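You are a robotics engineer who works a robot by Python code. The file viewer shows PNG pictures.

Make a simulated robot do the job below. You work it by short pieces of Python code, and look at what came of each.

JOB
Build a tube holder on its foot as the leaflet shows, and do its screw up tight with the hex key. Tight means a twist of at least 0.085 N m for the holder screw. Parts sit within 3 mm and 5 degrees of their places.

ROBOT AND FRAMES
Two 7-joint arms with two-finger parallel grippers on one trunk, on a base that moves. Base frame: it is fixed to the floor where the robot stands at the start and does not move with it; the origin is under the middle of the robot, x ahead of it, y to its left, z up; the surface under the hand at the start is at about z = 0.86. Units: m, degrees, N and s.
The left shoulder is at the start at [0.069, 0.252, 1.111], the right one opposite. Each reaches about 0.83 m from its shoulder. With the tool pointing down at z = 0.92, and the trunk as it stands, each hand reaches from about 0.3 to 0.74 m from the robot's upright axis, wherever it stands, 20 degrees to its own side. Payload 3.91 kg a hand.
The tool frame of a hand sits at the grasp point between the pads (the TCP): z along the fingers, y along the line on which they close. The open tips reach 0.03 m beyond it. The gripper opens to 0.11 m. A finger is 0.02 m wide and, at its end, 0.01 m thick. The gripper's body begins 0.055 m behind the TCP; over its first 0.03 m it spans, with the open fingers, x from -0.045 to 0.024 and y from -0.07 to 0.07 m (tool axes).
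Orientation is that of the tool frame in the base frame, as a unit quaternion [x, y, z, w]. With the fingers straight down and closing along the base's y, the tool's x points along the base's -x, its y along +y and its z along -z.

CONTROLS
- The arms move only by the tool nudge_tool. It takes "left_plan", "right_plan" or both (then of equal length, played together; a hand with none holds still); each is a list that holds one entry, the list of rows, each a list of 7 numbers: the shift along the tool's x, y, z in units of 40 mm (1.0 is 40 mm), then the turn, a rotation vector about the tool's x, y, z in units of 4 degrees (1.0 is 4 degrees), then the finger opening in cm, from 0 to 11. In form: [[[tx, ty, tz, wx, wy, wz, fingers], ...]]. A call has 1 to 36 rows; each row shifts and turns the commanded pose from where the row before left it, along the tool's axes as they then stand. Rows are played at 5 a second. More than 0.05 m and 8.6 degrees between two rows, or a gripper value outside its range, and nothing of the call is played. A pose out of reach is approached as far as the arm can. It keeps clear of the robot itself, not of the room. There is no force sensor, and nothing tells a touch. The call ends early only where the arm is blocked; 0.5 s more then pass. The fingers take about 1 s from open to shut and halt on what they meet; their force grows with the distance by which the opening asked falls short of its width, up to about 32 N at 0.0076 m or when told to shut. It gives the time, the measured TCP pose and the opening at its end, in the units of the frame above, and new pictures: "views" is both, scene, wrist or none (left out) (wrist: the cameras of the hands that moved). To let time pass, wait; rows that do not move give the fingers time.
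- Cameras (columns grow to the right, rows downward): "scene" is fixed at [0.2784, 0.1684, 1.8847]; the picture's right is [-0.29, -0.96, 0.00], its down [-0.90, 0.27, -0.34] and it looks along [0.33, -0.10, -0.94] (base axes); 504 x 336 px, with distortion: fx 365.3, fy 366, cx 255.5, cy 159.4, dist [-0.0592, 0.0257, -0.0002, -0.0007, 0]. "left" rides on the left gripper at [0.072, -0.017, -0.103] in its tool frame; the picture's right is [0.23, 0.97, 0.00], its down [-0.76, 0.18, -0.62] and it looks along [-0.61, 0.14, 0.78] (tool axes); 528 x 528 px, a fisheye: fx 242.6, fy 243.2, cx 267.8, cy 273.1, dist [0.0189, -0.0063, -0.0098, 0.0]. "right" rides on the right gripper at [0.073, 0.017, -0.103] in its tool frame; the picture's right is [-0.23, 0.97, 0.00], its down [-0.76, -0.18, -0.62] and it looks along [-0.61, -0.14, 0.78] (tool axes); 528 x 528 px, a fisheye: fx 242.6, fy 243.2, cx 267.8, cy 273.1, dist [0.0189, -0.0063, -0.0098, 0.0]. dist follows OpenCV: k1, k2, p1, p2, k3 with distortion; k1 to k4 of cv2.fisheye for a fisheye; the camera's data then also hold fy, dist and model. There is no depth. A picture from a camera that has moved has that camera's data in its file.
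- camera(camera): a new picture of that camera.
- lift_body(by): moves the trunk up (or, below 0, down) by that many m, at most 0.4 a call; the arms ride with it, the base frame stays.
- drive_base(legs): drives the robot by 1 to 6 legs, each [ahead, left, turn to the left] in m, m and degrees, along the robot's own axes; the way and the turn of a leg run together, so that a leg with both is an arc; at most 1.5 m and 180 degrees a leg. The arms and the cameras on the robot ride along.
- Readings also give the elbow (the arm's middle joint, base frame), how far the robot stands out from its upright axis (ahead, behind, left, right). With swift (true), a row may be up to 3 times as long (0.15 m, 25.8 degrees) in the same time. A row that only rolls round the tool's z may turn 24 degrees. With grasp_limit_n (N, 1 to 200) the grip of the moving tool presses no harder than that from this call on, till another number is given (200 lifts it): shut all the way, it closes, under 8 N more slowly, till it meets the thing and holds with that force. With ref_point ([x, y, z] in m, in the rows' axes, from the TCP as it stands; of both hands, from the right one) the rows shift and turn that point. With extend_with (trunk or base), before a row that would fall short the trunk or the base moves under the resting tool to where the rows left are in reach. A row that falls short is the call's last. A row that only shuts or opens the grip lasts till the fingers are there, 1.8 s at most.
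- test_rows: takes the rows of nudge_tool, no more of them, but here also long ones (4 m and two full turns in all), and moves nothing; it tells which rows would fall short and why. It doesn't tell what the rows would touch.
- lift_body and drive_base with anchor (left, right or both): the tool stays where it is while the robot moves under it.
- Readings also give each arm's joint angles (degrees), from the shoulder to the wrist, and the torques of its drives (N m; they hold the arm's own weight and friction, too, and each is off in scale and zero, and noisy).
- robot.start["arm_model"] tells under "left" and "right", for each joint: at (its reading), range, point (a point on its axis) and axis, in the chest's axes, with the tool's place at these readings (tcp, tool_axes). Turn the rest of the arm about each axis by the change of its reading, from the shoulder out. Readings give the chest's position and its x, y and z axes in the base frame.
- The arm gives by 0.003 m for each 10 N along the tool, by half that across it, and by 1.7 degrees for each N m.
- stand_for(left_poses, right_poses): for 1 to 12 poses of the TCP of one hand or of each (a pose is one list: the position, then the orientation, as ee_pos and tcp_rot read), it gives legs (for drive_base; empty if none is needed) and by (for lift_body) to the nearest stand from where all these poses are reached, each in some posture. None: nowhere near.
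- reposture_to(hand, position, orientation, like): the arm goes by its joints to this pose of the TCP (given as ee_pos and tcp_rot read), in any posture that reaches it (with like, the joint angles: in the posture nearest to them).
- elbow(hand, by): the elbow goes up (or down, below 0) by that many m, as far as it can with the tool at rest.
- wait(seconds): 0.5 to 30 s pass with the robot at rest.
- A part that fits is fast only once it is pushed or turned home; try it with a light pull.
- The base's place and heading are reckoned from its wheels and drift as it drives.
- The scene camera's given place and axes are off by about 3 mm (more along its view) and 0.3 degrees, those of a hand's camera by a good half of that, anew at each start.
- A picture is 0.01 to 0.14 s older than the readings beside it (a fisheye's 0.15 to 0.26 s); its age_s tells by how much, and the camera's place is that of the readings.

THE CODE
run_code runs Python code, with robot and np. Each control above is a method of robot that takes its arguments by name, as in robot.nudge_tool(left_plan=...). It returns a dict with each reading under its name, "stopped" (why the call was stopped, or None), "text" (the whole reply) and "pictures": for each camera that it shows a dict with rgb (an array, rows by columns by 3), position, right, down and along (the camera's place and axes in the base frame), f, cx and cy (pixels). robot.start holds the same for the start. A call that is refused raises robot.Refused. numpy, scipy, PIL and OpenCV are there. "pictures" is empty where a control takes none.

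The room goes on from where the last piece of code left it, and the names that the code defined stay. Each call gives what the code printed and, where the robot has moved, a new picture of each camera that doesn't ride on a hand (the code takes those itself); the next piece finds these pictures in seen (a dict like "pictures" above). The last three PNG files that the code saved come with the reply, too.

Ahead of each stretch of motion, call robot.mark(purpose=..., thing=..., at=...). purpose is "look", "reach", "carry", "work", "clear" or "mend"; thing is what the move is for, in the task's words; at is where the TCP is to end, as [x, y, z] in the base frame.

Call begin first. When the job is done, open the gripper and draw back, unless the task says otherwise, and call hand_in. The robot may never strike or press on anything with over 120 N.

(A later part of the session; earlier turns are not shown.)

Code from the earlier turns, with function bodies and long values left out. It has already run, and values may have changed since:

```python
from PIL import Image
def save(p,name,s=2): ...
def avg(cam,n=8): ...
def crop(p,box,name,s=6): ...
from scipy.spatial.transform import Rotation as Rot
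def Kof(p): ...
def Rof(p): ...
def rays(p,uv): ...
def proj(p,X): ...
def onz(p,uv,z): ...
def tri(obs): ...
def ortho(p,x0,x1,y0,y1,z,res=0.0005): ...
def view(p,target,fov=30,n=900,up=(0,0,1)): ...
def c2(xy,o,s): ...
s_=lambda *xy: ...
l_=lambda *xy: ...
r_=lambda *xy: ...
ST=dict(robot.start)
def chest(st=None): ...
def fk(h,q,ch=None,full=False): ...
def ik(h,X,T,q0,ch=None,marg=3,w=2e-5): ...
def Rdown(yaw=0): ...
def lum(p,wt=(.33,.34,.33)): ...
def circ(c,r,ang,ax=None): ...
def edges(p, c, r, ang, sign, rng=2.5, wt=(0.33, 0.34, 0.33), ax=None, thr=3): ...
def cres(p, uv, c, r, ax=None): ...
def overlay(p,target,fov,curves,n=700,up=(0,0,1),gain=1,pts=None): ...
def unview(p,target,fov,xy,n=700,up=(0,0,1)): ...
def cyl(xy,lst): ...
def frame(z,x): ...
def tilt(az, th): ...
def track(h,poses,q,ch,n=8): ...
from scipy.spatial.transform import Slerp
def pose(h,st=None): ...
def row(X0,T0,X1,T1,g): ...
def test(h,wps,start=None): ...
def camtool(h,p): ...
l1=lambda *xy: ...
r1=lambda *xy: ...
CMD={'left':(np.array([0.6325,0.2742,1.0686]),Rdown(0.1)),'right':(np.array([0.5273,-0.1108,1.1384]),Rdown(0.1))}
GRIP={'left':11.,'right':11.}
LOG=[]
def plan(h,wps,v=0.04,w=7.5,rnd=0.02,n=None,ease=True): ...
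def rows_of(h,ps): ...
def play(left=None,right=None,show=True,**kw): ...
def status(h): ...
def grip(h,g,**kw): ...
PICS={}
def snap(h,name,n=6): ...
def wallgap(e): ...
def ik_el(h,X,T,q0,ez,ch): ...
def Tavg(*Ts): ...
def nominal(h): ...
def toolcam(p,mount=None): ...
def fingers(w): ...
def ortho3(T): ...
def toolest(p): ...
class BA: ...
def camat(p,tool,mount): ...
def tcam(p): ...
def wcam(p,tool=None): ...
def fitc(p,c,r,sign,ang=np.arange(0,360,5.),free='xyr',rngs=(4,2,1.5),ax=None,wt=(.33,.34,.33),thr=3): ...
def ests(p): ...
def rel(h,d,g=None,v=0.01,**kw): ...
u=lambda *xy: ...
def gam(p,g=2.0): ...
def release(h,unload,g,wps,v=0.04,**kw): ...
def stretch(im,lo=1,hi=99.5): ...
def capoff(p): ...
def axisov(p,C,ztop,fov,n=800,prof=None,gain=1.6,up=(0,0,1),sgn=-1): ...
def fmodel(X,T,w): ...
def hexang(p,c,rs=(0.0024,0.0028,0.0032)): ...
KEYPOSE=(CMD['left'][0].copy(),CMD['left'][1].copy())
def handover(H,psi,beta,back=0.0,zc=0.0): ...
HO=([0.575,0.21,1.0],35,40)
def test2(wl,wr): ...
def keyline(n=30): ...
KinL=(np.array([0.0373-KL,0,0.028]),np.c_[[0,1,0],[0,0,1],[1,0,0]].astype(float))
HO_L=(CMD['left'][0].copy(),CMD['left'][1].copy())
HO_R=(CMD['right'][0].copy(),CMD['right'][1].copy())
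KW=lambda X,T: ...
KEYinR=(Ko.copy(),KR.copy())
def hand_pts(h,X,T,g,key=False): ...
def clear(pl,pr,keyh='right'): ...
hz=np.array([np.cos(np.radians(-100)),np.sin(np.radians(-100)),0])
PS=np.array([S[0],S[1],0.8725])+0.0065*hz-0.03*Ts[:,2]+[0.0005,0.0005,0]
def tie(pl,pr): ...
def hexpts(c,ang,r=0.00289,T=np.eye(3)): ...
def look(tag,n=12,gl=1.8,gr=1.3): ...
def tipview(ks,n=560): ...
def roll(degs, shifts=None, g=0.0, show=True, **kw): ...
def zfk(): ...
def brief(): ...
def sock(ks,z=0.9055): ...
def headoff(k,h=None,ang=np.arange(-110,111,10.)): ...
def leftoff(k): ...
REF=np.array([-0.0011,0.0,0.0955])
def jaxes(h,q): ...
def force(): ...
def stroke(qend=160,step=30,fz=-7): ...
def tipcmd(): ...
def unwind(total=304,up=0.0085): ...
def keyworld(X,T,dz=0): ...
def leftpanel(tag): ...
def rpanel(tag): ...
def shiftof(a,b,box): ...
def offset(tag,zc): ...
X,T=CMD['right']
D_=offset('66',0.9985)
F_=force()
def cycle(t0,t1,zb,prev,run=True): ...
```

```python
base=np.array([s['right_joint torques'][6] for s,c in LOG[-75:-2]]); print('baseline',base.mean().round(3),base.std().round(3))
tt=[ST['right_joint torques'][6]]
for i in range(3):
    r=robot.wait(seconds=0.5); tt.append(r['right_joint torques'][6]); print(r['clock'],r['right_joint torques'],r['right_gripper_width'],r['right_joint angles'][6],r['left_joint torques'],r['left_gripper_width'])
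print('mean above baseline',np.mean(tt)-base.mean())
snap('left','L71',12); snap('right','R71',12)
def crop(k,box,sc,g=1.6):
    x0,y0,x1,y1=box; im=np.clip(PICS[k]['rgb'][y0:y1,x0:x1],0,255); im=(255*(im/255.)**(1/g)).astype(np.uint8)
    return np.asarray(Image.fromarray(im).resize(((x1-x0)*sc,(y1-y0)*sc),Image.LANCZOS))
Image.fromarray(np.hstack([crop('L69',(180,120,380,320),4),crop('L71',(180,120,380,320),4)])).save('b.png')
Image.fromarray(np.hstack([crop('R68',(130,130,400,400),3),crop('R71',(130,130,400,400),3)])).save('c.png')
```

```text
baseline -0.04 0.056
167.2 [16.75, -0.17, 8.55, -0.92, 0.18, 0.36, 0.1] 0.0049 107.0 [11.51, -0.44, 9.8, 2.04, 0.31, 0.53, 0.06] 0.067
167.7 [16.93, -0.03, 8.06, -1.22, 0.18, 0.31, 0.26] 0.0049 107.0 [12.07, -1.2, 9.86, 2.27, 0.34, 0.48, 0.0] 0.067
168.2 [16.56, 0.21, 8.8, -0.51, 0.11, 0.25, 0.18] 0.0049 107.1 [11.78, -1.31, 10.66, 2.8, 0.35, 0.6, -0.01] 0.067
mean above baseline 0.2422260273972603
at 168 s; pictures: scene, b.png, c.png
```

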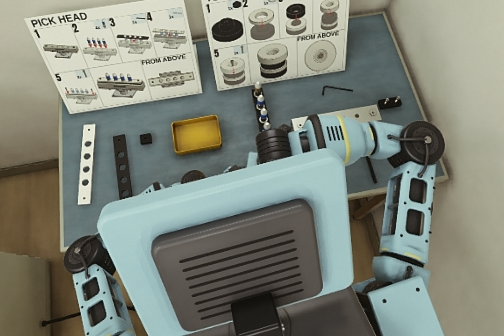

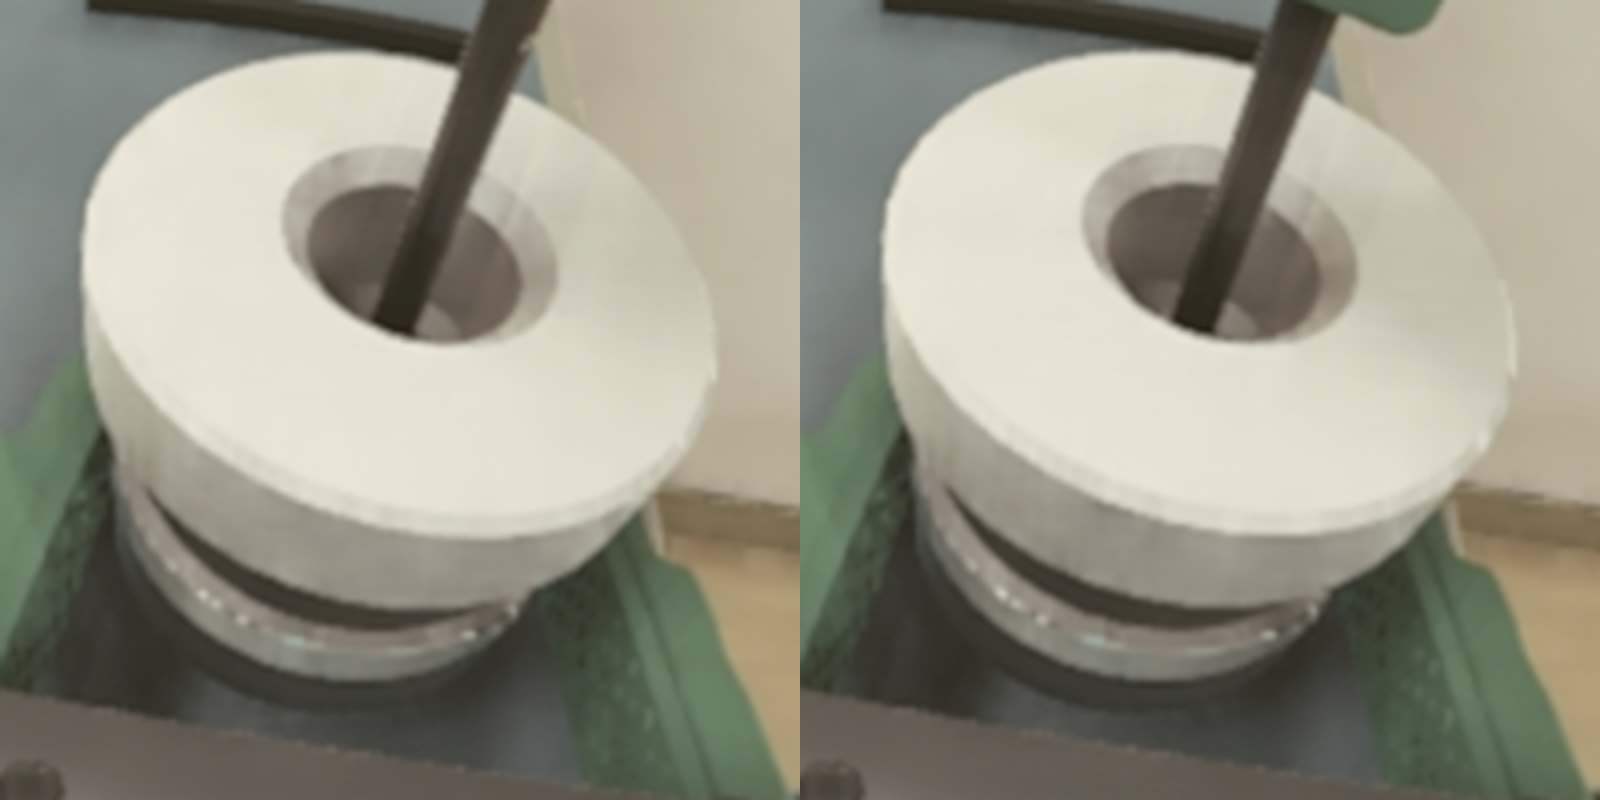

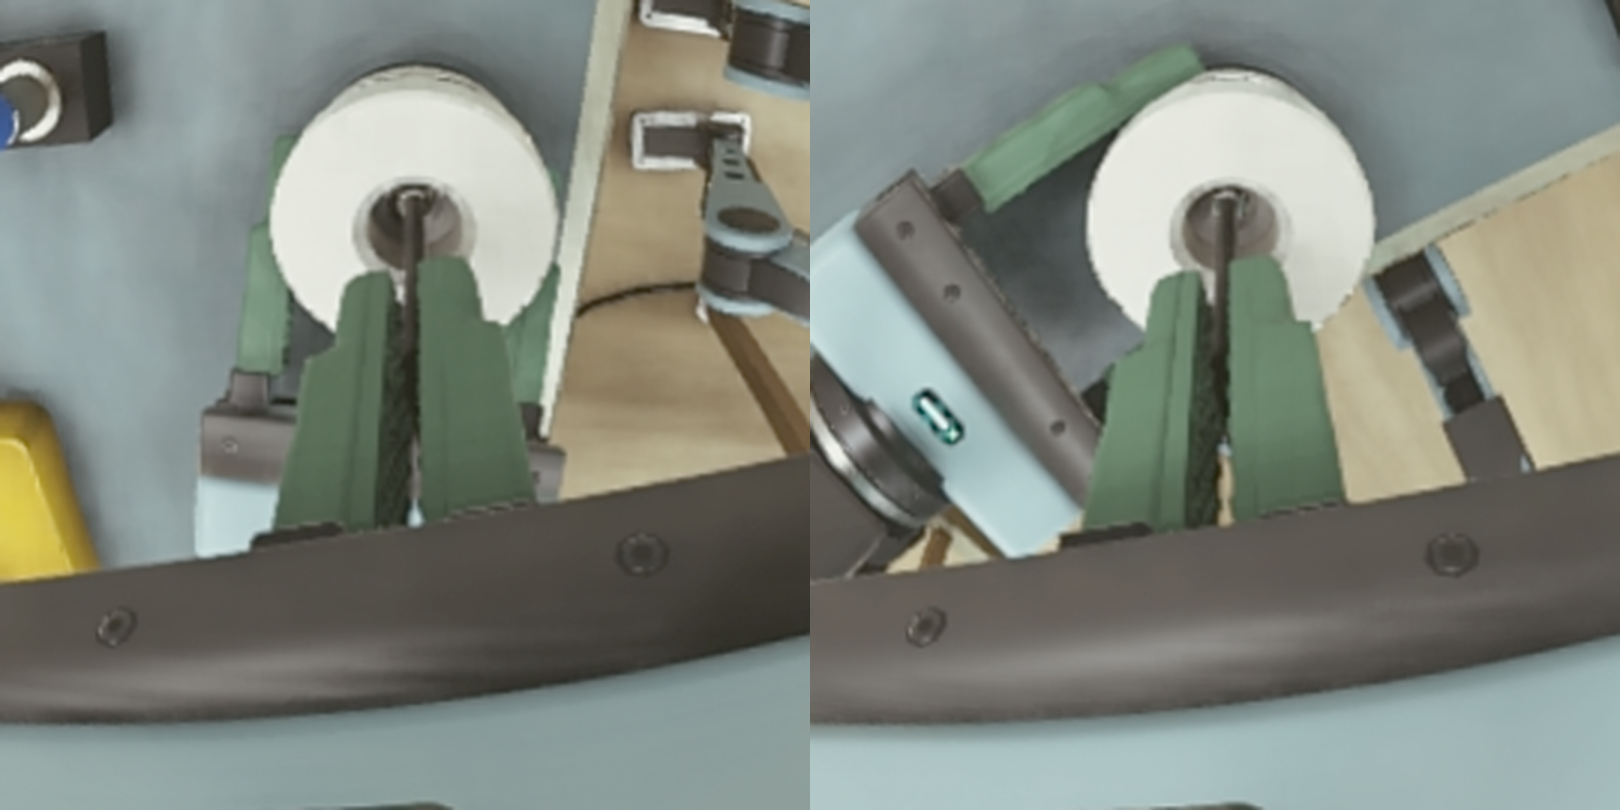

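```python
np.set_printoptions(precision=4,suppress=True)
print('HO',HO); print('HO_L',HO_L); print('HO_R',HO_R); print('KEYPOSE',KEYPOSE); print('PS',PS,'hz',hz); print('KinL',KinL); print('KEYinR',KEYinR); print(CMD,GRIP)
for i,(s,c) in enumerate(LOG):
    if 50<s['clock']<74: print(i,s['clock'],'L',c['left'][0],s['left_gripper_width'],s['left_joint angles'],'R',c['right'][0],s['right_gripper_width'],s['right_joint angles'])
```

```text
HO ([0.575, 0.21, 1.0], 35, 40)
HO_L (array([0.5627, 0.2276, 1.018 ]), array([[-0.3687,  0.8192,  0.4394],
       [ 0.5265,  0.5736, -0.6275],
       [-0.766 , -0.    , -0.6428]]))
HO_R (array([0.5961, 0.1785, 1.0436]), array([[-0.8171, -0.4386, -0.3741],
       [-0.5765,  0.6265,  0.5246],
       [ 0.0042,  0.6443, -0.7647]]))
KEYPOSE (array([0.6105, 0.3073, 0.8885]), array([[-0.9501,  0.312 ,  0.    ],
       [ 0.312 ,  0.9501,  0.    ],
       [ 0.    ,  0.    , -1.    ]]))
PS [0.529  0.0782 0.8861] hz [-0.1736 -0.9848  0.    ]
KinL (array([-0.0541,  0.    ,  0.028 ]), array([[0., 0., 1.],
       [1., 0., 0.],
       [0., 1., 0.]]))
KEYinR (array([-0.0002, -0.0004,  0.0009]), array([[-1.    , -0.0005,  0.0004],
       [ 0.0005, -1.    ,  0.0001],
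       [ 0.0004,  0.0001,  1.    ]]))
{'left': (array([0.5296, 0.0781, 0.8851]), array([[-0.0788, -0.9848, -0.1547],
       [-0.4471,  0.1736, -0.8775],
       [ 0.891 ,  0.    , -0.454 ]])), 'right': (array([0.5273, 0.0558, 0.9921]), array([[ 0.91  , -0.4147,  0.    ],
       [-0.4147, -0.91  , -0.    ],
       [ 0.    ,  0.    , -1.    ]]))} {'left': 0.0, 'right': 0.0}
26 51.4 L [0.585 0.085 0.975] 0.0217 [120.8, -3.8, -83.8, 76.2, 90.6, -96.2, 75.5] R [ 0.58  -0.125  1.02 ] 0.0396 [122.4, 58.9, -78.6, 109.7, -82.8, 103.3, -128.1]
27 54.2 L [0.6098 0.3049 0.9   ] 0.0217 [112.8, 31.4, -87.3, 100.7, 85.2, -90.5, 50.9] R [ 0.58  -0.125  1.02 ] 0.0396 [122.3, 59.0, -78.7, 109.7, -82.9, 103.2, -128.1]
28 55.4 L [0.6104 0.3069 0.8875] 0.0157 [111.7, 31.5, -87.7, 100.2, 84.1, -89.6, 50.2] R [ 0.58  -0.125  1.02 ] 0.0396 [122.3, 58.9, -78.7, 109.7, -82.9, 103.2, -128.1]
29 56.1 L [0.6105 0.3073 0.8885] 0.0047 [111.8, 31.5, -87.7, 100.0, 84.1, -89.7, 50.0] R [ 0.58  -0.125  1.02 ] 0.0396 [122.3, 58.9, -78.7, 109.7, -82.9, 103.2, -128.1]
30 57.5 L [0.6105 0.3073 0.9285] 0.0047 [115.6, 31.8, -84.3, 101.0, 87.9, -94.2, 50.7] R [ 0.58  -0.125  1.02 ] 0.0396 [123.0, 58.8, -77.8, 109.6, -82.5, 104.1, -127.9]
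31 60.2 L [0.5627 0.2276 1.018 ] 0.0047 [109.6, 44.3, -73.8, 131.5, 64.0, -59.1, 36.4] R [0.6125 0.1564 1.0779] 0.0265 [116.9, 20.7, -66.8, 78.9, -59.9, 93.5, -149.7]
32 61.7 L [0.5627 0.2276 1.018 ] 0.0047 [109.6, 44.3, -73.9, 131.4, 64.0, -59.1, 36.4] R [0.5974 0.1766 1.0443] 0.0178 [113.4, 20.4, -68.0, 82.9, -62.2, 89.7, -148.5]
33 62.4 L [0.5627 0.2276 1.018 ] 0.0047 [109.6, 44.3, -73.9, 131.5, 64.0, -59.1, 36.4] R [0.5961 0.1785 1.0436] 0.0045 [113.3, 20.2, -68.0, 83.1, -62.3, 89.4, -148.2]
34 63.0 L [0.5627 0.2276 1.018 ] 0.0255 [109.4, 44.4, -73.9, 131.7, 63.3, -58.9, 36.6] R [0.5961 0.1785 1.0436] 0.0045 [113.3, 20.2, -68.1, 83.1, -62.3, 89.4, -148.2]
35 68.3 L [0.5423 0.1516 0.9101] 0.0901 [90.5, 33.8, -74.5, 107.2, 108.4, -44.6, 132.7] R [0.5258 0.0578 1.03  ] 0.0045 [124.1, 34.1, -75.7, 116.2, -78.1, 103.5, -155.9]
36 70.0 L [0.529  0.0782 0.8861] 0.0837 [90.8, 23.1, -79.9, 102.4, 100.2, -38.7, 139.0] R [0.5258 0.0578 1.03  ] 0.0045 [124.1, 34.1, -75.7, 116.2, -78.1, 103.5, -155.9]
37 71.1 L [0.5296 0.0781 0.8851] 0.067 [90.6, 23.1, -79.6, 102.0, 100.7, -39.1, 138.2] R [0.5258 0.0578 1.03  ] 0.0045 [124.1, 34.1, -75.7, 116.2, -78.1, 103.5, -155.9]
38 72.4 L [0.5296 0.0781 0.8851] 0.067 [90.6, 23.1, -79.6, 102.0, 100.7, -39.1, 138.2] R [0.5264 0.0572 1.004 ] 0.0045 [121.2, 34.7, -77.3, 117.6, -81.5, 101.6, -156.0]
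39 73.4 L [0.5296 0.0781 0.8851] 0.067 [90.6, 23.1, -79.5, 101.9, 100.7, -39.1, 138.1] R [0.5256 0.0555 0.9998] 0.0045 [120.9, 35.1, -77.3, 118.1, -81.8, 101.5, -155.9]
at 168 s; pictures: none, as the robot has not moved
```

```python
robot.mark(purpose='clear',thing='hex key (ease off and lift it out of the holder screw)',at=[0.527,0.057,1.034])
roll([-3,-1,0,0,0],[[0,0,0.0015],[0,0,0.003],[0,0,0.009],[0,0,0.018],[0,0,0.011]],show=False); brief(); print(force())
snap('left','L72',10); snap('right','R72',10)
print([(k,p['st']['clock']) for k,p in PICS.items() if 'st' in p and 54<p['st']['clock']<69])
Image.fromarray(np.hstack([crop('L72',(150,20,450,320),3),crop('R72',(120,100,420,400),3)])).save('a.png')
```

```text
t 169.5 q7 102.9 z 1.0355 cmdz 1.0346 err [-0.8  2.9] [ 0.07 -0.25 -0.11] w 0.0049 tau 18.82 11.12 [0.14, 0.24, -0.11] chest z 1.1411
[-0.0636 -0.826   0.2839]
[('L30', 54.2), ('L31', 55.4), ('L32', 56.1), ('L33', 57.5), ('R33', 57.5), ('L34', 60.2), ('R34', 60.2), ('L35', 61.7), ('R35', 61.7), ('L36', 62.4), ('R36', 62.4), ('L37', 63.0), ('R37', 63.0), ('L38', 68.3), ('R38', 68.3)]
at 170 s; pictures: scene, a.png
```

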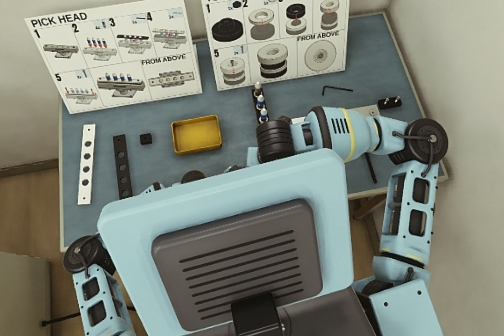

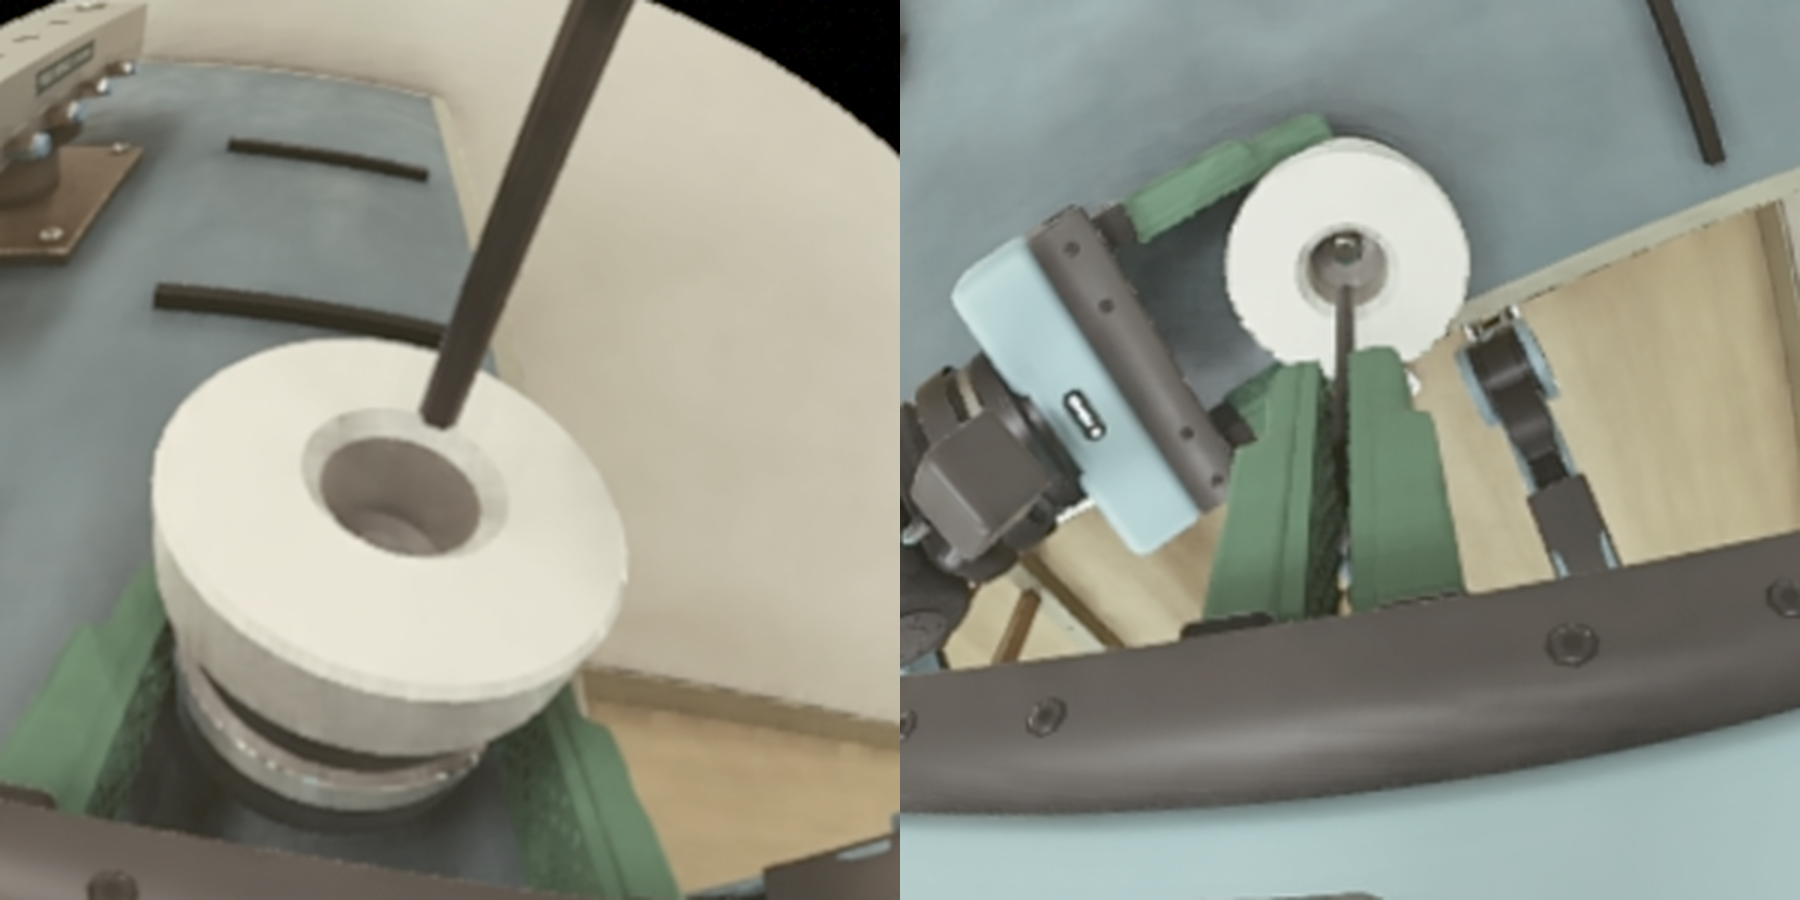

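```python
XR0,TR0=CMD['right']; saveC=dict(CMD); saveG=dict(GRIP)
pr=[]
for i in range(1,9): pr.append((XR0.copy(),TR0@Rot.from_euler('z',-23.*i,degrees=True).as_matrix(),0.0))
CMD['right']=(pr[-1][0],pr[-1][1])
Tm=Slerp([0,1],Rot.from_matrix([pr[-1][1],HO_R[1]]))(0.45).as_matrix()
pr+=plan('right',[([0.565,0.105,1.05],Tm,0),(HO_R[0],HO_R[1],0)],v=0.02,w=6,n=15)
CMD.update(saveC)
XL0,TL0=CMD['left']
preL=HO_L[0]-0.03*HO_L[1][:,2]
pl=[(XL0,TL0,8.6)]*3
GRIP['left']=8.6
TmL=Slerp([0,1],Rot.from_matrix([TL0,HO_L[1]]))(0.55).as_matrix()
pl+=plan('left',[(PS-0.075*hz+[0,0,0.025],TL0,8.6),([0.545,0.25,1.0],TmL,4.5),(preL,HO_L[1],2.6)],v=0.03,w=7.5)
GRIP.update(saveG)
print(len(pl),len(pr)); clear(pl,pr)
n=max(len(pl),len(pr)); pl+= [pl[-1]]*(n-len(pl)); pr+=[pr[-1]]*(n-len(pr))
print(); print(robot.test_rows(left_plan=[rows_of('left',pl)],right_plan=[rows_of('right',pr)])['text'])
print(np.array(rows_of('right',pr)).round(2)); print(np.array(rows_of('left',pl)).round(2))
```

```text
28 23
0 hands 45 table 2 stackL 2 stackR 16 | 1 hands 44 table 2 stackL 2 stackR 16 | 2 hands 46 table 2 stackL 2 stackR 16 | 3 hands 63 table 7 stackL 3 stackR 16 | 4 hands 66 table 16 stackL 15 stackR 16 | 5 hands 77 table 25 stackL 35 stackR 16 | 6 hands 82 table 30 stackL 43 stackR 16 | 7 hands 82 table 32 stackL 46 stackR 16 | 8 hands 77 table 36 stackL 51 stackR 18 | 9 hands 68 table 40 stackL 57 stackR 20 | 10 hands 60 table 45 stackL 65 stackR 23 | 11 hands 53 table 51 stackL 74 stackR 28 | 12 hands 48 table 58 stackL 83 stackR 37 | 13 hands 45 table 65 stackL 93 stackR 47 | 14 hands 43 table 73 stackL 104 stackR 59 | 15 hands 42 table 81 stackL 114 stackR 70 | 16 hands 41 table 91 stackL 125 stackR 82 | 17 hands 37 table 98 stackL 133 stackR 94 | 18 hands 30 table 103 stackL 135 stackR 106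 | 19 hands 24 table 108 stackL 137 stackR 118 | 20 hands 20 table 113 stackL 139 stackR 125 | 21 hands 19 table 119 stackL 141 stackR 130 | 22 hands 20 table 124 stackL 143 stackR 133 | 23 hands 23 table 131 stackL 145 stackR 133 | 24 hands 25 table 137 stackL 147 stackR 133 | 25 hands 25 table 143 stackL 150 stackR 133 | 26 hands 25 table 148 stackL 152 stackR 133 | 27 hands 25 table 150 stackL 153 stackR 133 | 
every row is in reach
[[ 0.    0.    0.   -0.   -0.   -5.75  0.  ]
 [ 0.    0.    0.    0.   -0.   -5.75  0.  ]
 [ 0.    0.    0.    0.   -0.   -5.75  0.  ]
 [ 0.    0.    0.    0.   -0.   -5.75  0.  ]
 [ 0.    0.    0.    0.    0.   -5.75  0.  ]
 [ 0.    0.    0.    0.    0.   -5.75  0.  ]
 [ 0.    0.    0.    0.    0.   -5.75  0.  ]
 [ 0.    0.    0.    0.    0.   -5.75  0.  ]
 [-0.05  0.13 -0.03 -0.38  0.19 -0.5   0.  ]
 [-0.09  0.21 -0.05 -0.62  0.3  -0.82  0.  ]
 [-0.11  0.23 -0.05 -0.69  0.34 -0.91  0.  ]
 [-0.12  0.23 -0.04 -0.69  0.34 -0.91  0.  ]
 [-0.14  0.22 -0.03 -0.69  0.34 -0.91  0.  ]
 [-0.15  0.21 -0.02 -0.69  0.34 -0.91  0.  ]
 [-0.15  0.21  0.02 -0.69  0.34 -0.91  0.  ]
 [-0.15  0.21  0.06 -0.69  0.34 -0.91  0.  ]
 [-0.15  0.2   0.09 -0.69  0.34 -0.91  0.  ]
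 [-0.17  0.19  0.1  -0.69  0.34 -0.91  0.  ]
 [-0.18  0.17  0.1  -0.69  0.34 -0.91  0.  ]
 [-0.2   0.15  0.1  -0.69  0.34 -0.91  0.  ]
 [-0.21  0.13  0.11 -0.69  0.34 -0.91  0.  ]
 [-0.16  0.09  0.08 -0.51  0.25 -0.68  0.  ]
 [-0.08  0.04  0.04 -0.24  0.12 -0.32  0.  ]
 [ 0.    0.    0.    0.    0.    0.    0.  ]
 [ 0.    0.    0.    0.    0.    0.    0.  ]
 [ 0.    0.    0.    0.    0.    0.    0.  ]
 [ 0.    0.    0.    0.    0.    0.    0.  ]
 [ 0.    0.    0.    0.    0.    0.    0.  ]]
[[ 0.    0.    0.    0.    0.    0.    8.6 ]
 [ 0.    0.    0.    0.    0.    0.    8.6 ]
 [ 0.    0.    0.    0.    0.    0.    8.6 ]
 [-0.06  0.   -0.41 -0.    0.    0.    8.6 ]
 [-0.09  0.   -0.66  0.    0.    0.    8.6 ]
 [-0.08  0.01 -0.69 -0.02 -0.06  0.17  8.6 ]
 [ 0.02  0.02 -0.42 -0.14 -0.42  1.21  8.32]
 [ 0.07  0.03 -0.28 -0.2  -0.61  1.75  7.96]
 [ 0.06  0.02 -0.28 -0.2  -0.61  1.75  7.61]
 [ 0.05  0.02 -0.28 -0.2  -0.61  1.75  7.25]
 [ 0.04  0.02 -0.28 -0.2  -0.61  1.75  6.89]
 [ 0.03  0.02 -0.29 -0.2  -0.61  1.75  6.53]
 [ 0.02  0.02 -0.29 -0.2  -0.61  1.75  6.18]
 [ 0.01  0.02 -0.29 -0.2  -0.61  1.75  5.82]
 [ 0.    0.02 -0.29 -0.2  -0.61  1.75  5.46]
 [-0.01  0.03 -0.29 -0.2  -0.61  1.75  5.11]
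 [-0.02  0.03 -0.29 -0.2  -0.61  1.75  4.75]
 [-0.02 -0.   -0.21 -0.2  -0.61  1.75  4.44]
 [-0.02 -0.06 -0.08 -0.2  -0.61  1.75  4.24]
 [-0.03 -0.07 -0.07 -0.2  -0.61  1.75  4.04]
 [-0.04 -0.06 -0.07 -0.2  -0.61  1.75  3.83]
 [-0.05 -0.05 -0.07 -0.2  -0.61  1.75  3.63]
 [-0.06 -0.05 -0.07 -0.2  -0.61  1.75  3.43]
 [-0.07 -0.04 -0.06 -0.2  -0.61  1.75  3.23]
 [-0.07 -0.03 -0.06 -0.2  -0.61  1.75  3.02]
 [-0.08 -0.02 -0.06 -0.2  -0.61  1.75  2.82]
 [-0.06 -0.01 -0.04 -0.15 -0.46  1.31  2.67]
 [-0.03  0.   -0.02 -0.07 -0.21  0.61  2.6 ]]
at 170 s; pictures: scene
```

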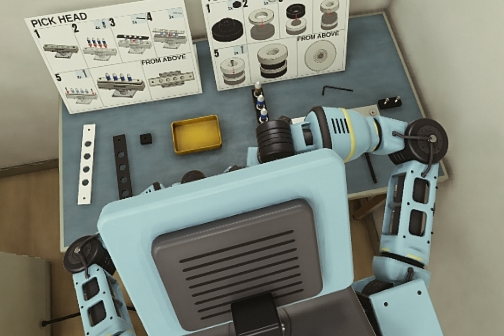

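```python
pr=pr[:8]; CMD['right']=(pr[-1][0],pr[-1][1])
pr+=plan('right',[([0.565,0.105,1.05],Tm,0),(HO_R[0],HO_R[1],0)],v=0.02,w=6,n=20)
CMD.update(saveC); clear(pl,pr)
robot.mark(purpose='carry',thing='hex key (let go of the foot and bring the key to the left hand, to lay it back)',at=[float(x) for x in HO_R[0]])
play(left=pl,right=pr)
print('wall gap',wallgap(ST['right_elbow']))
snap('left','L73',12); snap('right','R73',12)
Image.fromarray(np.vstack([np.hstack([crop('L73',(0,0,528,400),2),crop('R73',(0,0,528,400),2)]),np.hstack([crop('L36',(0,0,528,400),2),crop('R36',(0,0,528,400),2)])])).save('a.png')
```

```text
0 hands 45 table 2 stackL 2 stackR 16 | 1 hands 44 table 2 stackL 2 stackR 16 | 2 hands 46 table 2 stackL 2 stackR 16 | 3 hands 63 table 7 stackL 3 stackR 16 | 4 hands 66 table 16 stackL 15 stackR 16 | 5 hands 77 table 25 stackL 35 stackR 16 | 6 hands 82 table 30 stackL 43 stackR 16 | 7 hands 82 table 32 stackL 46 stackR 16 | 8 hands 79 table 36 stackL 51 stackR 17 | 9 hands 73 table 40 stackL 57 stackR 19 | 10 hands 69 table 45 stackL 65 stackR 21 | 11 hands 66 table 51 stackL 74 stackR 23 | 12 hands 64 table 58 stackL 83 stackR 26 | 13 hands 64 table 65 stackL 93 stackR 32 | 14 hands 64 table 73 stackL 104 stackR 39 | 15 hands 66 table 81 stackL 114 stackR 47 | 16 hands 69 table 91 stackL 125 stackR 56 | 17 hands 67 table 98 stackL 133 stackR 64 | 18 hands 60 table 103 stackL 135 stackR 72 | 19 hands 53 table 108 stackL 137 stackR 81 | 20 hands 47 table 113 stackL 139 stackR 90 | 21 hands 42 table 119 stackL 141 stackR 98 | 22 hands 37 table 124 stackL 143 stackR 107 | 23 hands 33 table 131 stackL 145 stackR 116 | 24 hands 30 table 137 stackL 147 stackR 122 | 25 hands 28 table 143 stackL 150 stackR 127 | 26 hands 26 table 148 stackL 152 stackR 131 | 27 hands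 25 table 150 stackL 153 stackR 133 | left t 175.6 cmd [0.5495 0.2464 1.0373] meas-cmd mm [-0.6 -0.2  0.7] deg [-0.08 -0.14  0.03] w 0.0258 
  q [108.1, 48.6, -74.1, 134.3, 65.3, -57.5, 35.2] tau [9.61, 1.27, 10.77, -0.81, -0.15, 0.63, -0.03] chest [0.1515, 0.1772, 1.1415]
right t 175.6 cmd [0.5961 0.1785 1.0436] meas-cmd mm [-0.3  4.3 -2.5] deg [0.09 0.05 0.09] w 0.0048 
  q [106.7, 18.7, -64.1, 82.4, -67.5, 91.4, -148.8] tau [23.53, 0.58, 11.11, 1.32, 0.85, -0.45, 0.06] chest [0.1515, 0.1772, 1.1415]
wall gap 0.28790550000000004
at 176 s; pictures: scene
```

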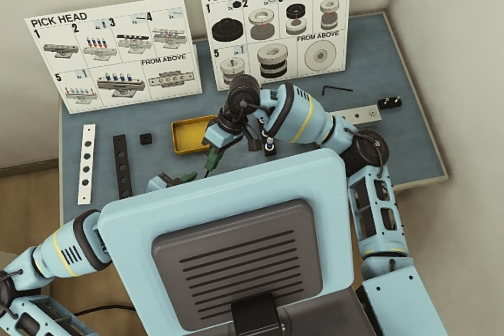

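```python
A=np.vstack([np.hstack([crop('L73',(60,20,460,340),2),crop('R73',(60,20,460,340),2)]),np.hstack([crop('L36',(60,20,460,340),2),crop('R36',(60,20,460,340),2)])])
Image.fromarray(A).save('ho1.png')
for t in ('35','36','37','73'):
    XL,TL=toolest(PICS['L'+t]); XR,TR=toolest(PICS['R'+t])
    print(t,'L',XL,'R',XR,'key tip in L',TL.T@(XR+TR@REF-XL),'R tcp in L',TL.T@(XR-XL),'dir',TL.T@TR[:,2])
```

```text
35 L [0.563  0.227  1.0197] R [0.5972 0.1785 1.0447] key tip in L [0.0381 0.001  0.0293] R tcp in L [-0.0574 -0.0001  0.0292] dir [ 1.     -0.0006  0.0006]
36 L [0.5628 0.227  1.0196] R [0.5953 0.1808 1.0439] key tip in L [0.0405 0.001  0.0276] R tcp in L [-0.055  -0.0002  0.0276] dir [1.     0.0004 0.0001]
37 L [0.563  0.2268 1.0193] R [0.5953 0.1808 1.0436] key tip in L [0.0409 0.0006 0.027 ] R tcp in L [-0.0546 -0.0001  0.0277] dir [ 1.     -0.0041 -0.007 ]
73 L [0.5487 0.245  1.0379] R [0.5954 0.1821 1.0415] key tip in L [0.0426 0.0027 0.0573] R tcp in L [-0.0529  0.0022  0.0578] dir [ 1.     -0.0065 -0.0048]
at 176 s; pictures: ho1.png
```

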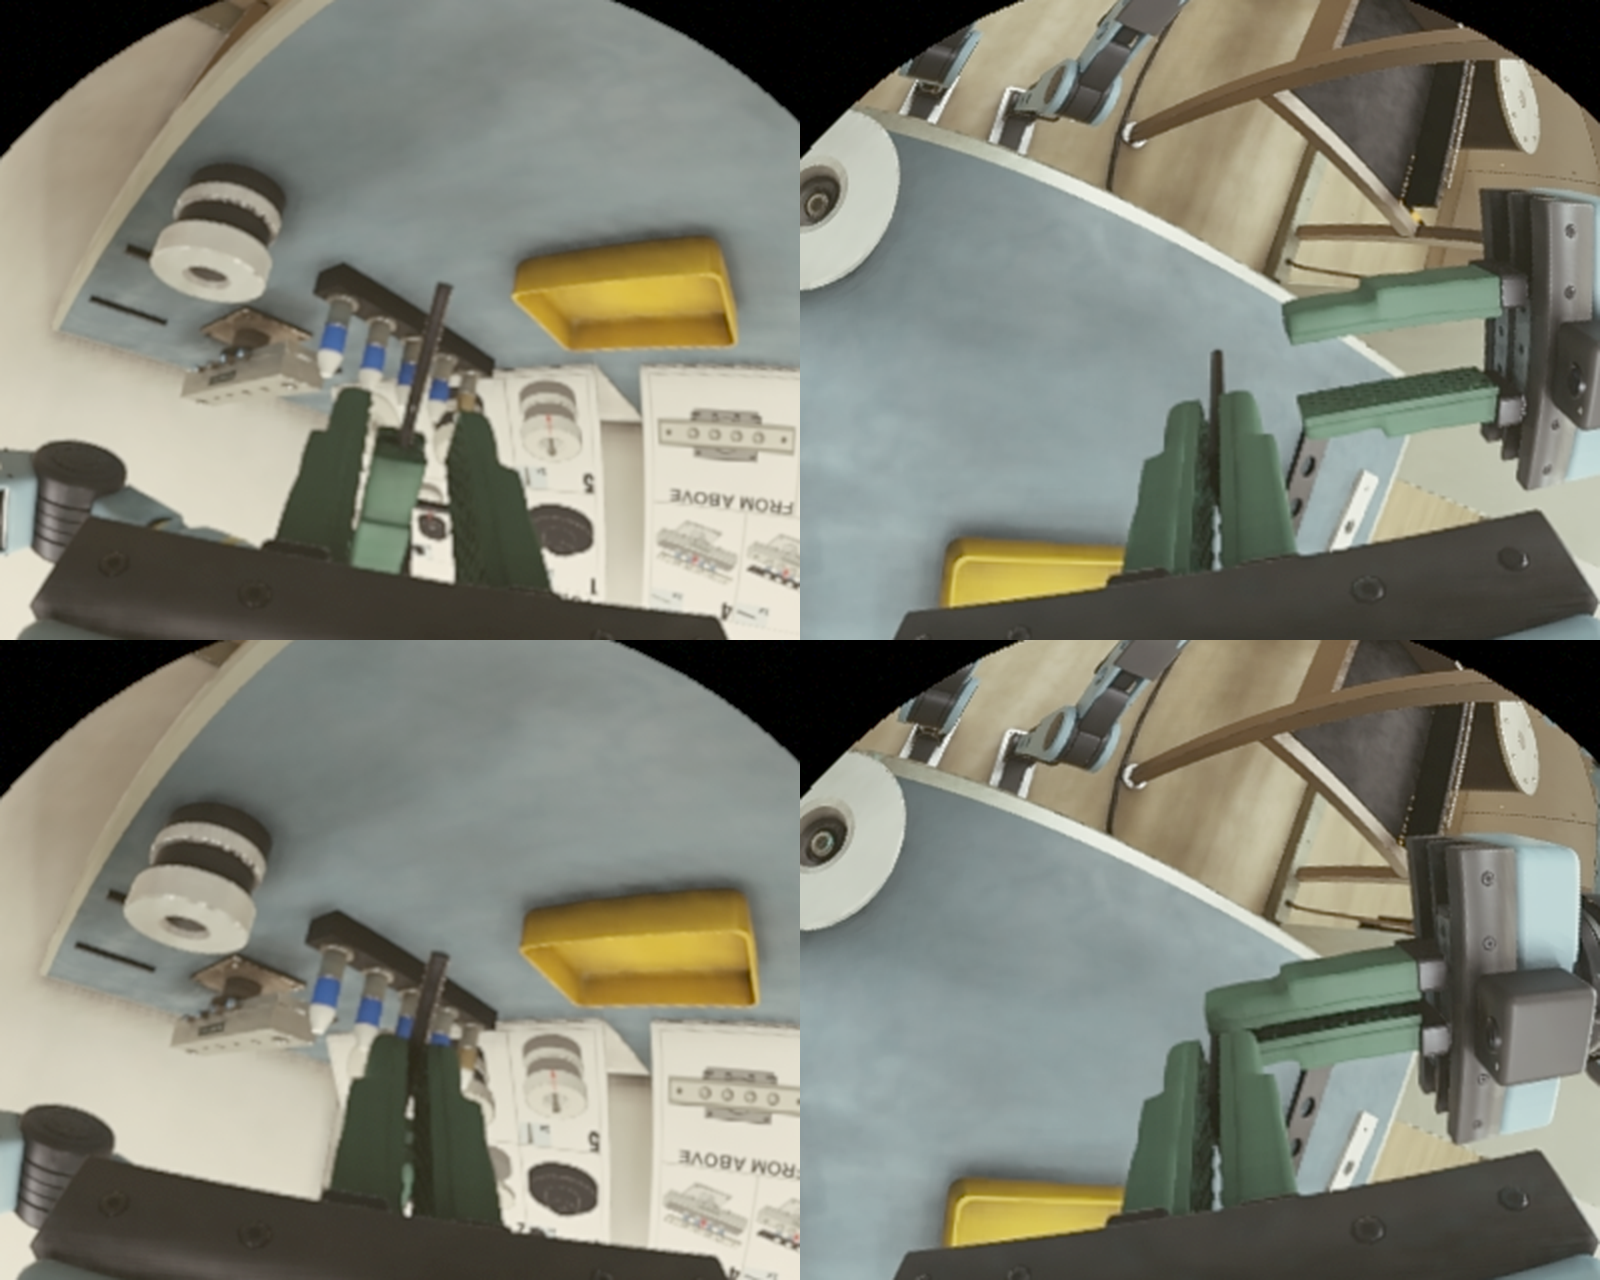

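```python
XL0,TL0=CMD['left']; tgt=XL0+TL0@[0.002,0.0017,0.031]
robot.mark(purpose='reach',thing='hex key (left hand takes its long leg)',at=[float(x) for x in tgt])
play(left=plan('left',[(tgt,TL0,1.6)],v=0.014))
snap('left','L74',12); snap('right','R74',12)
XL,TL=toolest(PICS['L74']); XR,TR=toolest(PICS['R74']); print('key tip in L',TL.T@(XR+TR@REF-XL),'R tcp in L',TL.T@(XR-XL))
A=np.vstack([np.hstack([crop('L74',(210,160,330,260),6),crop('R74',(210,160,330,260),6)]),np.hstack([crop('L37',(210,160,330,260),6),crop('R37',(210,160,330,260),6)])])
Image.fromarray(A).save('ho2.png')
```

```text
left t 176.6 cmd [0.5638 0.229  1.0158] meas-cmd mm [ 0.2 -2.  -0. ] deg [-0.06  0.25 -0.16] w 0.0169 
  q [107.4, 44.8, -75.4, 131.0, 62.5, -57.3, 35.4] tau [10.45, 0.69, 10.62, -0.36, -0.21, 0.66, -0.15] chest [0.1545, 0.1788, 1.1323]
key tip in L [0.0406 0.0014 0.0261] R tcp in L [-0.0549  0.0011  0.0261]
at 177 s; pictures: scene, ho2.png
```

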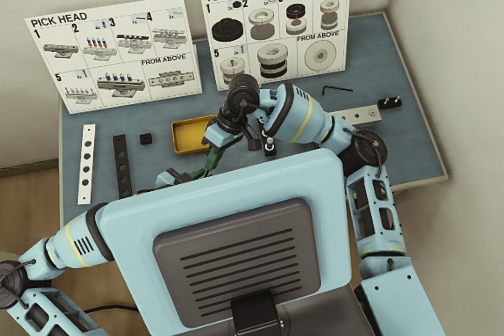

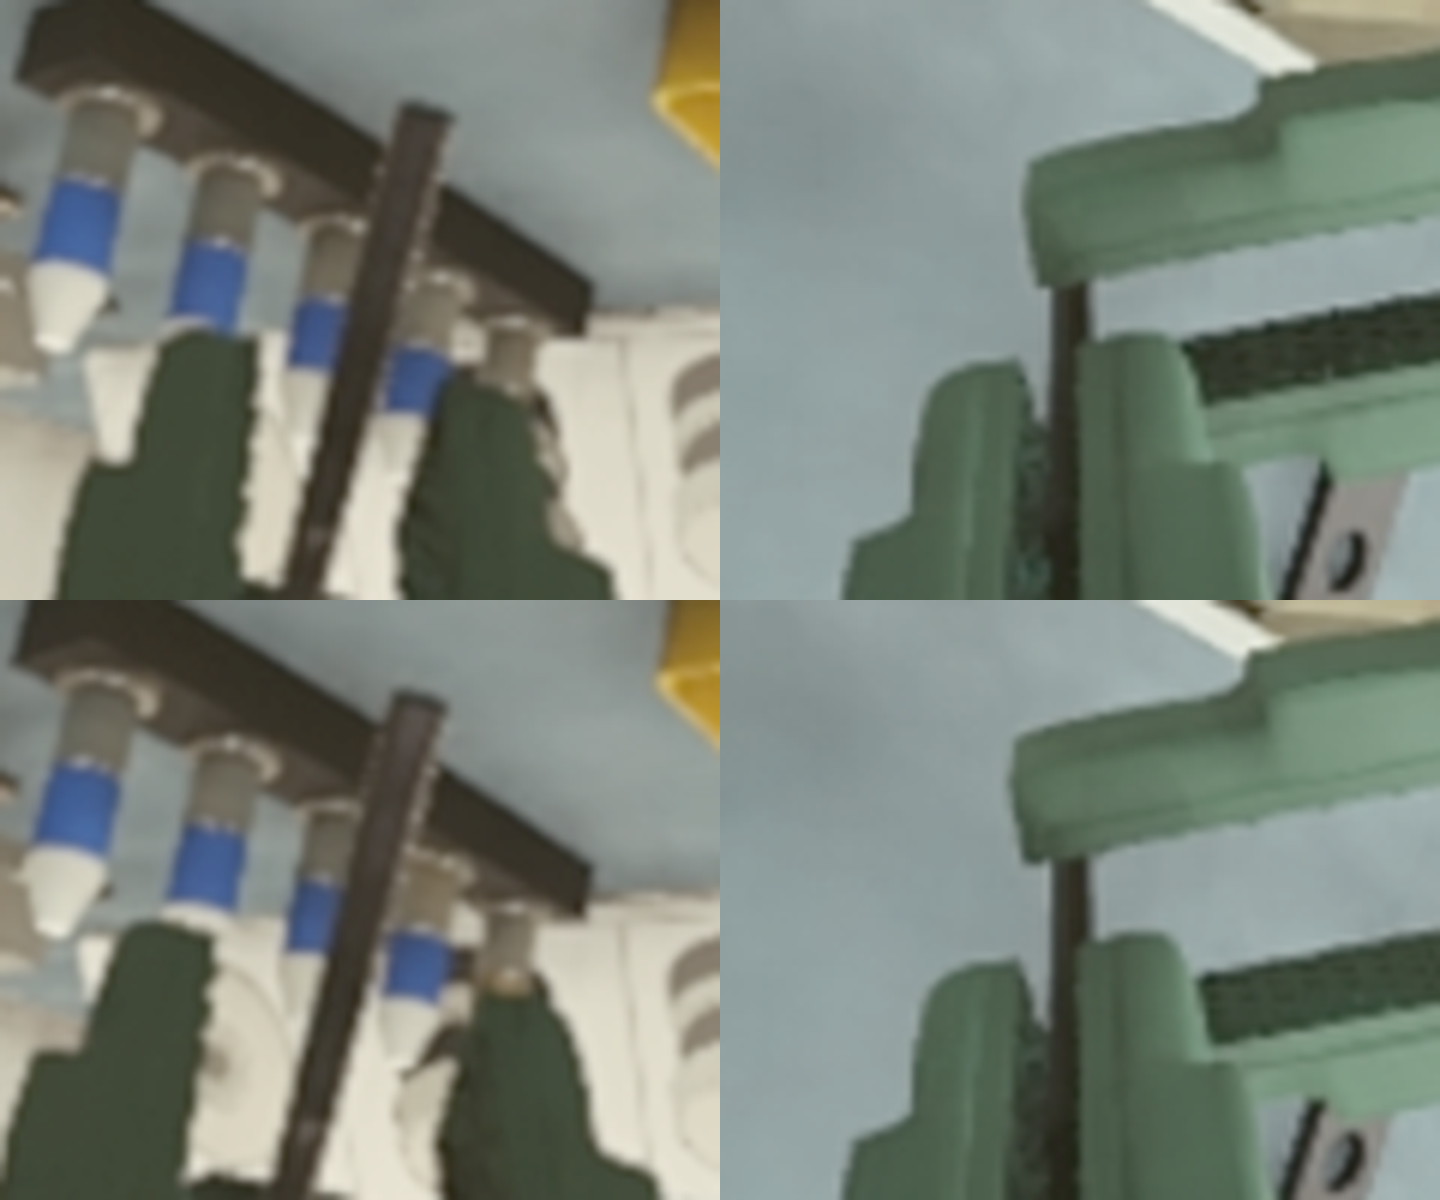

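```python
XL0,TL0=CMD['left']; tgt=XL0+TL0@[0,0.0008,0.001]
play(left=[(tgt,TL0,1.1),(tgt,TL0,0.0)],grasp_limit_n=200); status('right')
snap('left','L75',12); snap('right','R75',12)
A=np.vstack([np.hstack([crop('L75',(210,160,330,260),6),crop('R75',(210,160,330,260),6)]),np.hstack([crop('L36',(210,160,330,260),6),crop('R36',(210,160,330,260),6)])])
Image.fromarray(A).save('ho3.png')
```

```text
left t 177.9 cmd [0.5649 0.2288 1.0152] meas-cmd mm [-0.5  1.6  0.2] deg [-0.22 -0.18  0.01] w 0.0045 
  q [107.0, 45.0, -75.4, 131.1, 61.7, -56.8, 35.4] tau [9.33, 1.7, 8.81, -0.23, -0.06, 0.35, -0.16] chest [0.1545, 0.1787, 1.1323]
right t 177.9 cmd [0.5961 0.1785 1.0436] meas-cmd mm [ 0.2  4.4 -2.8] deg [ 0.   -0.16 -0.11] w 0.0049 
  q [107.9, 18.5, -63.5, 82.5, -67.2, 92.0, -147.8] tau [24.2, 0.28, 11.91, 1.56, 1.33, -0.48, -0.11] chest [0.1545, 0.1787, 1.1323]
at 178 s; pictures: scene, ho3.png
```

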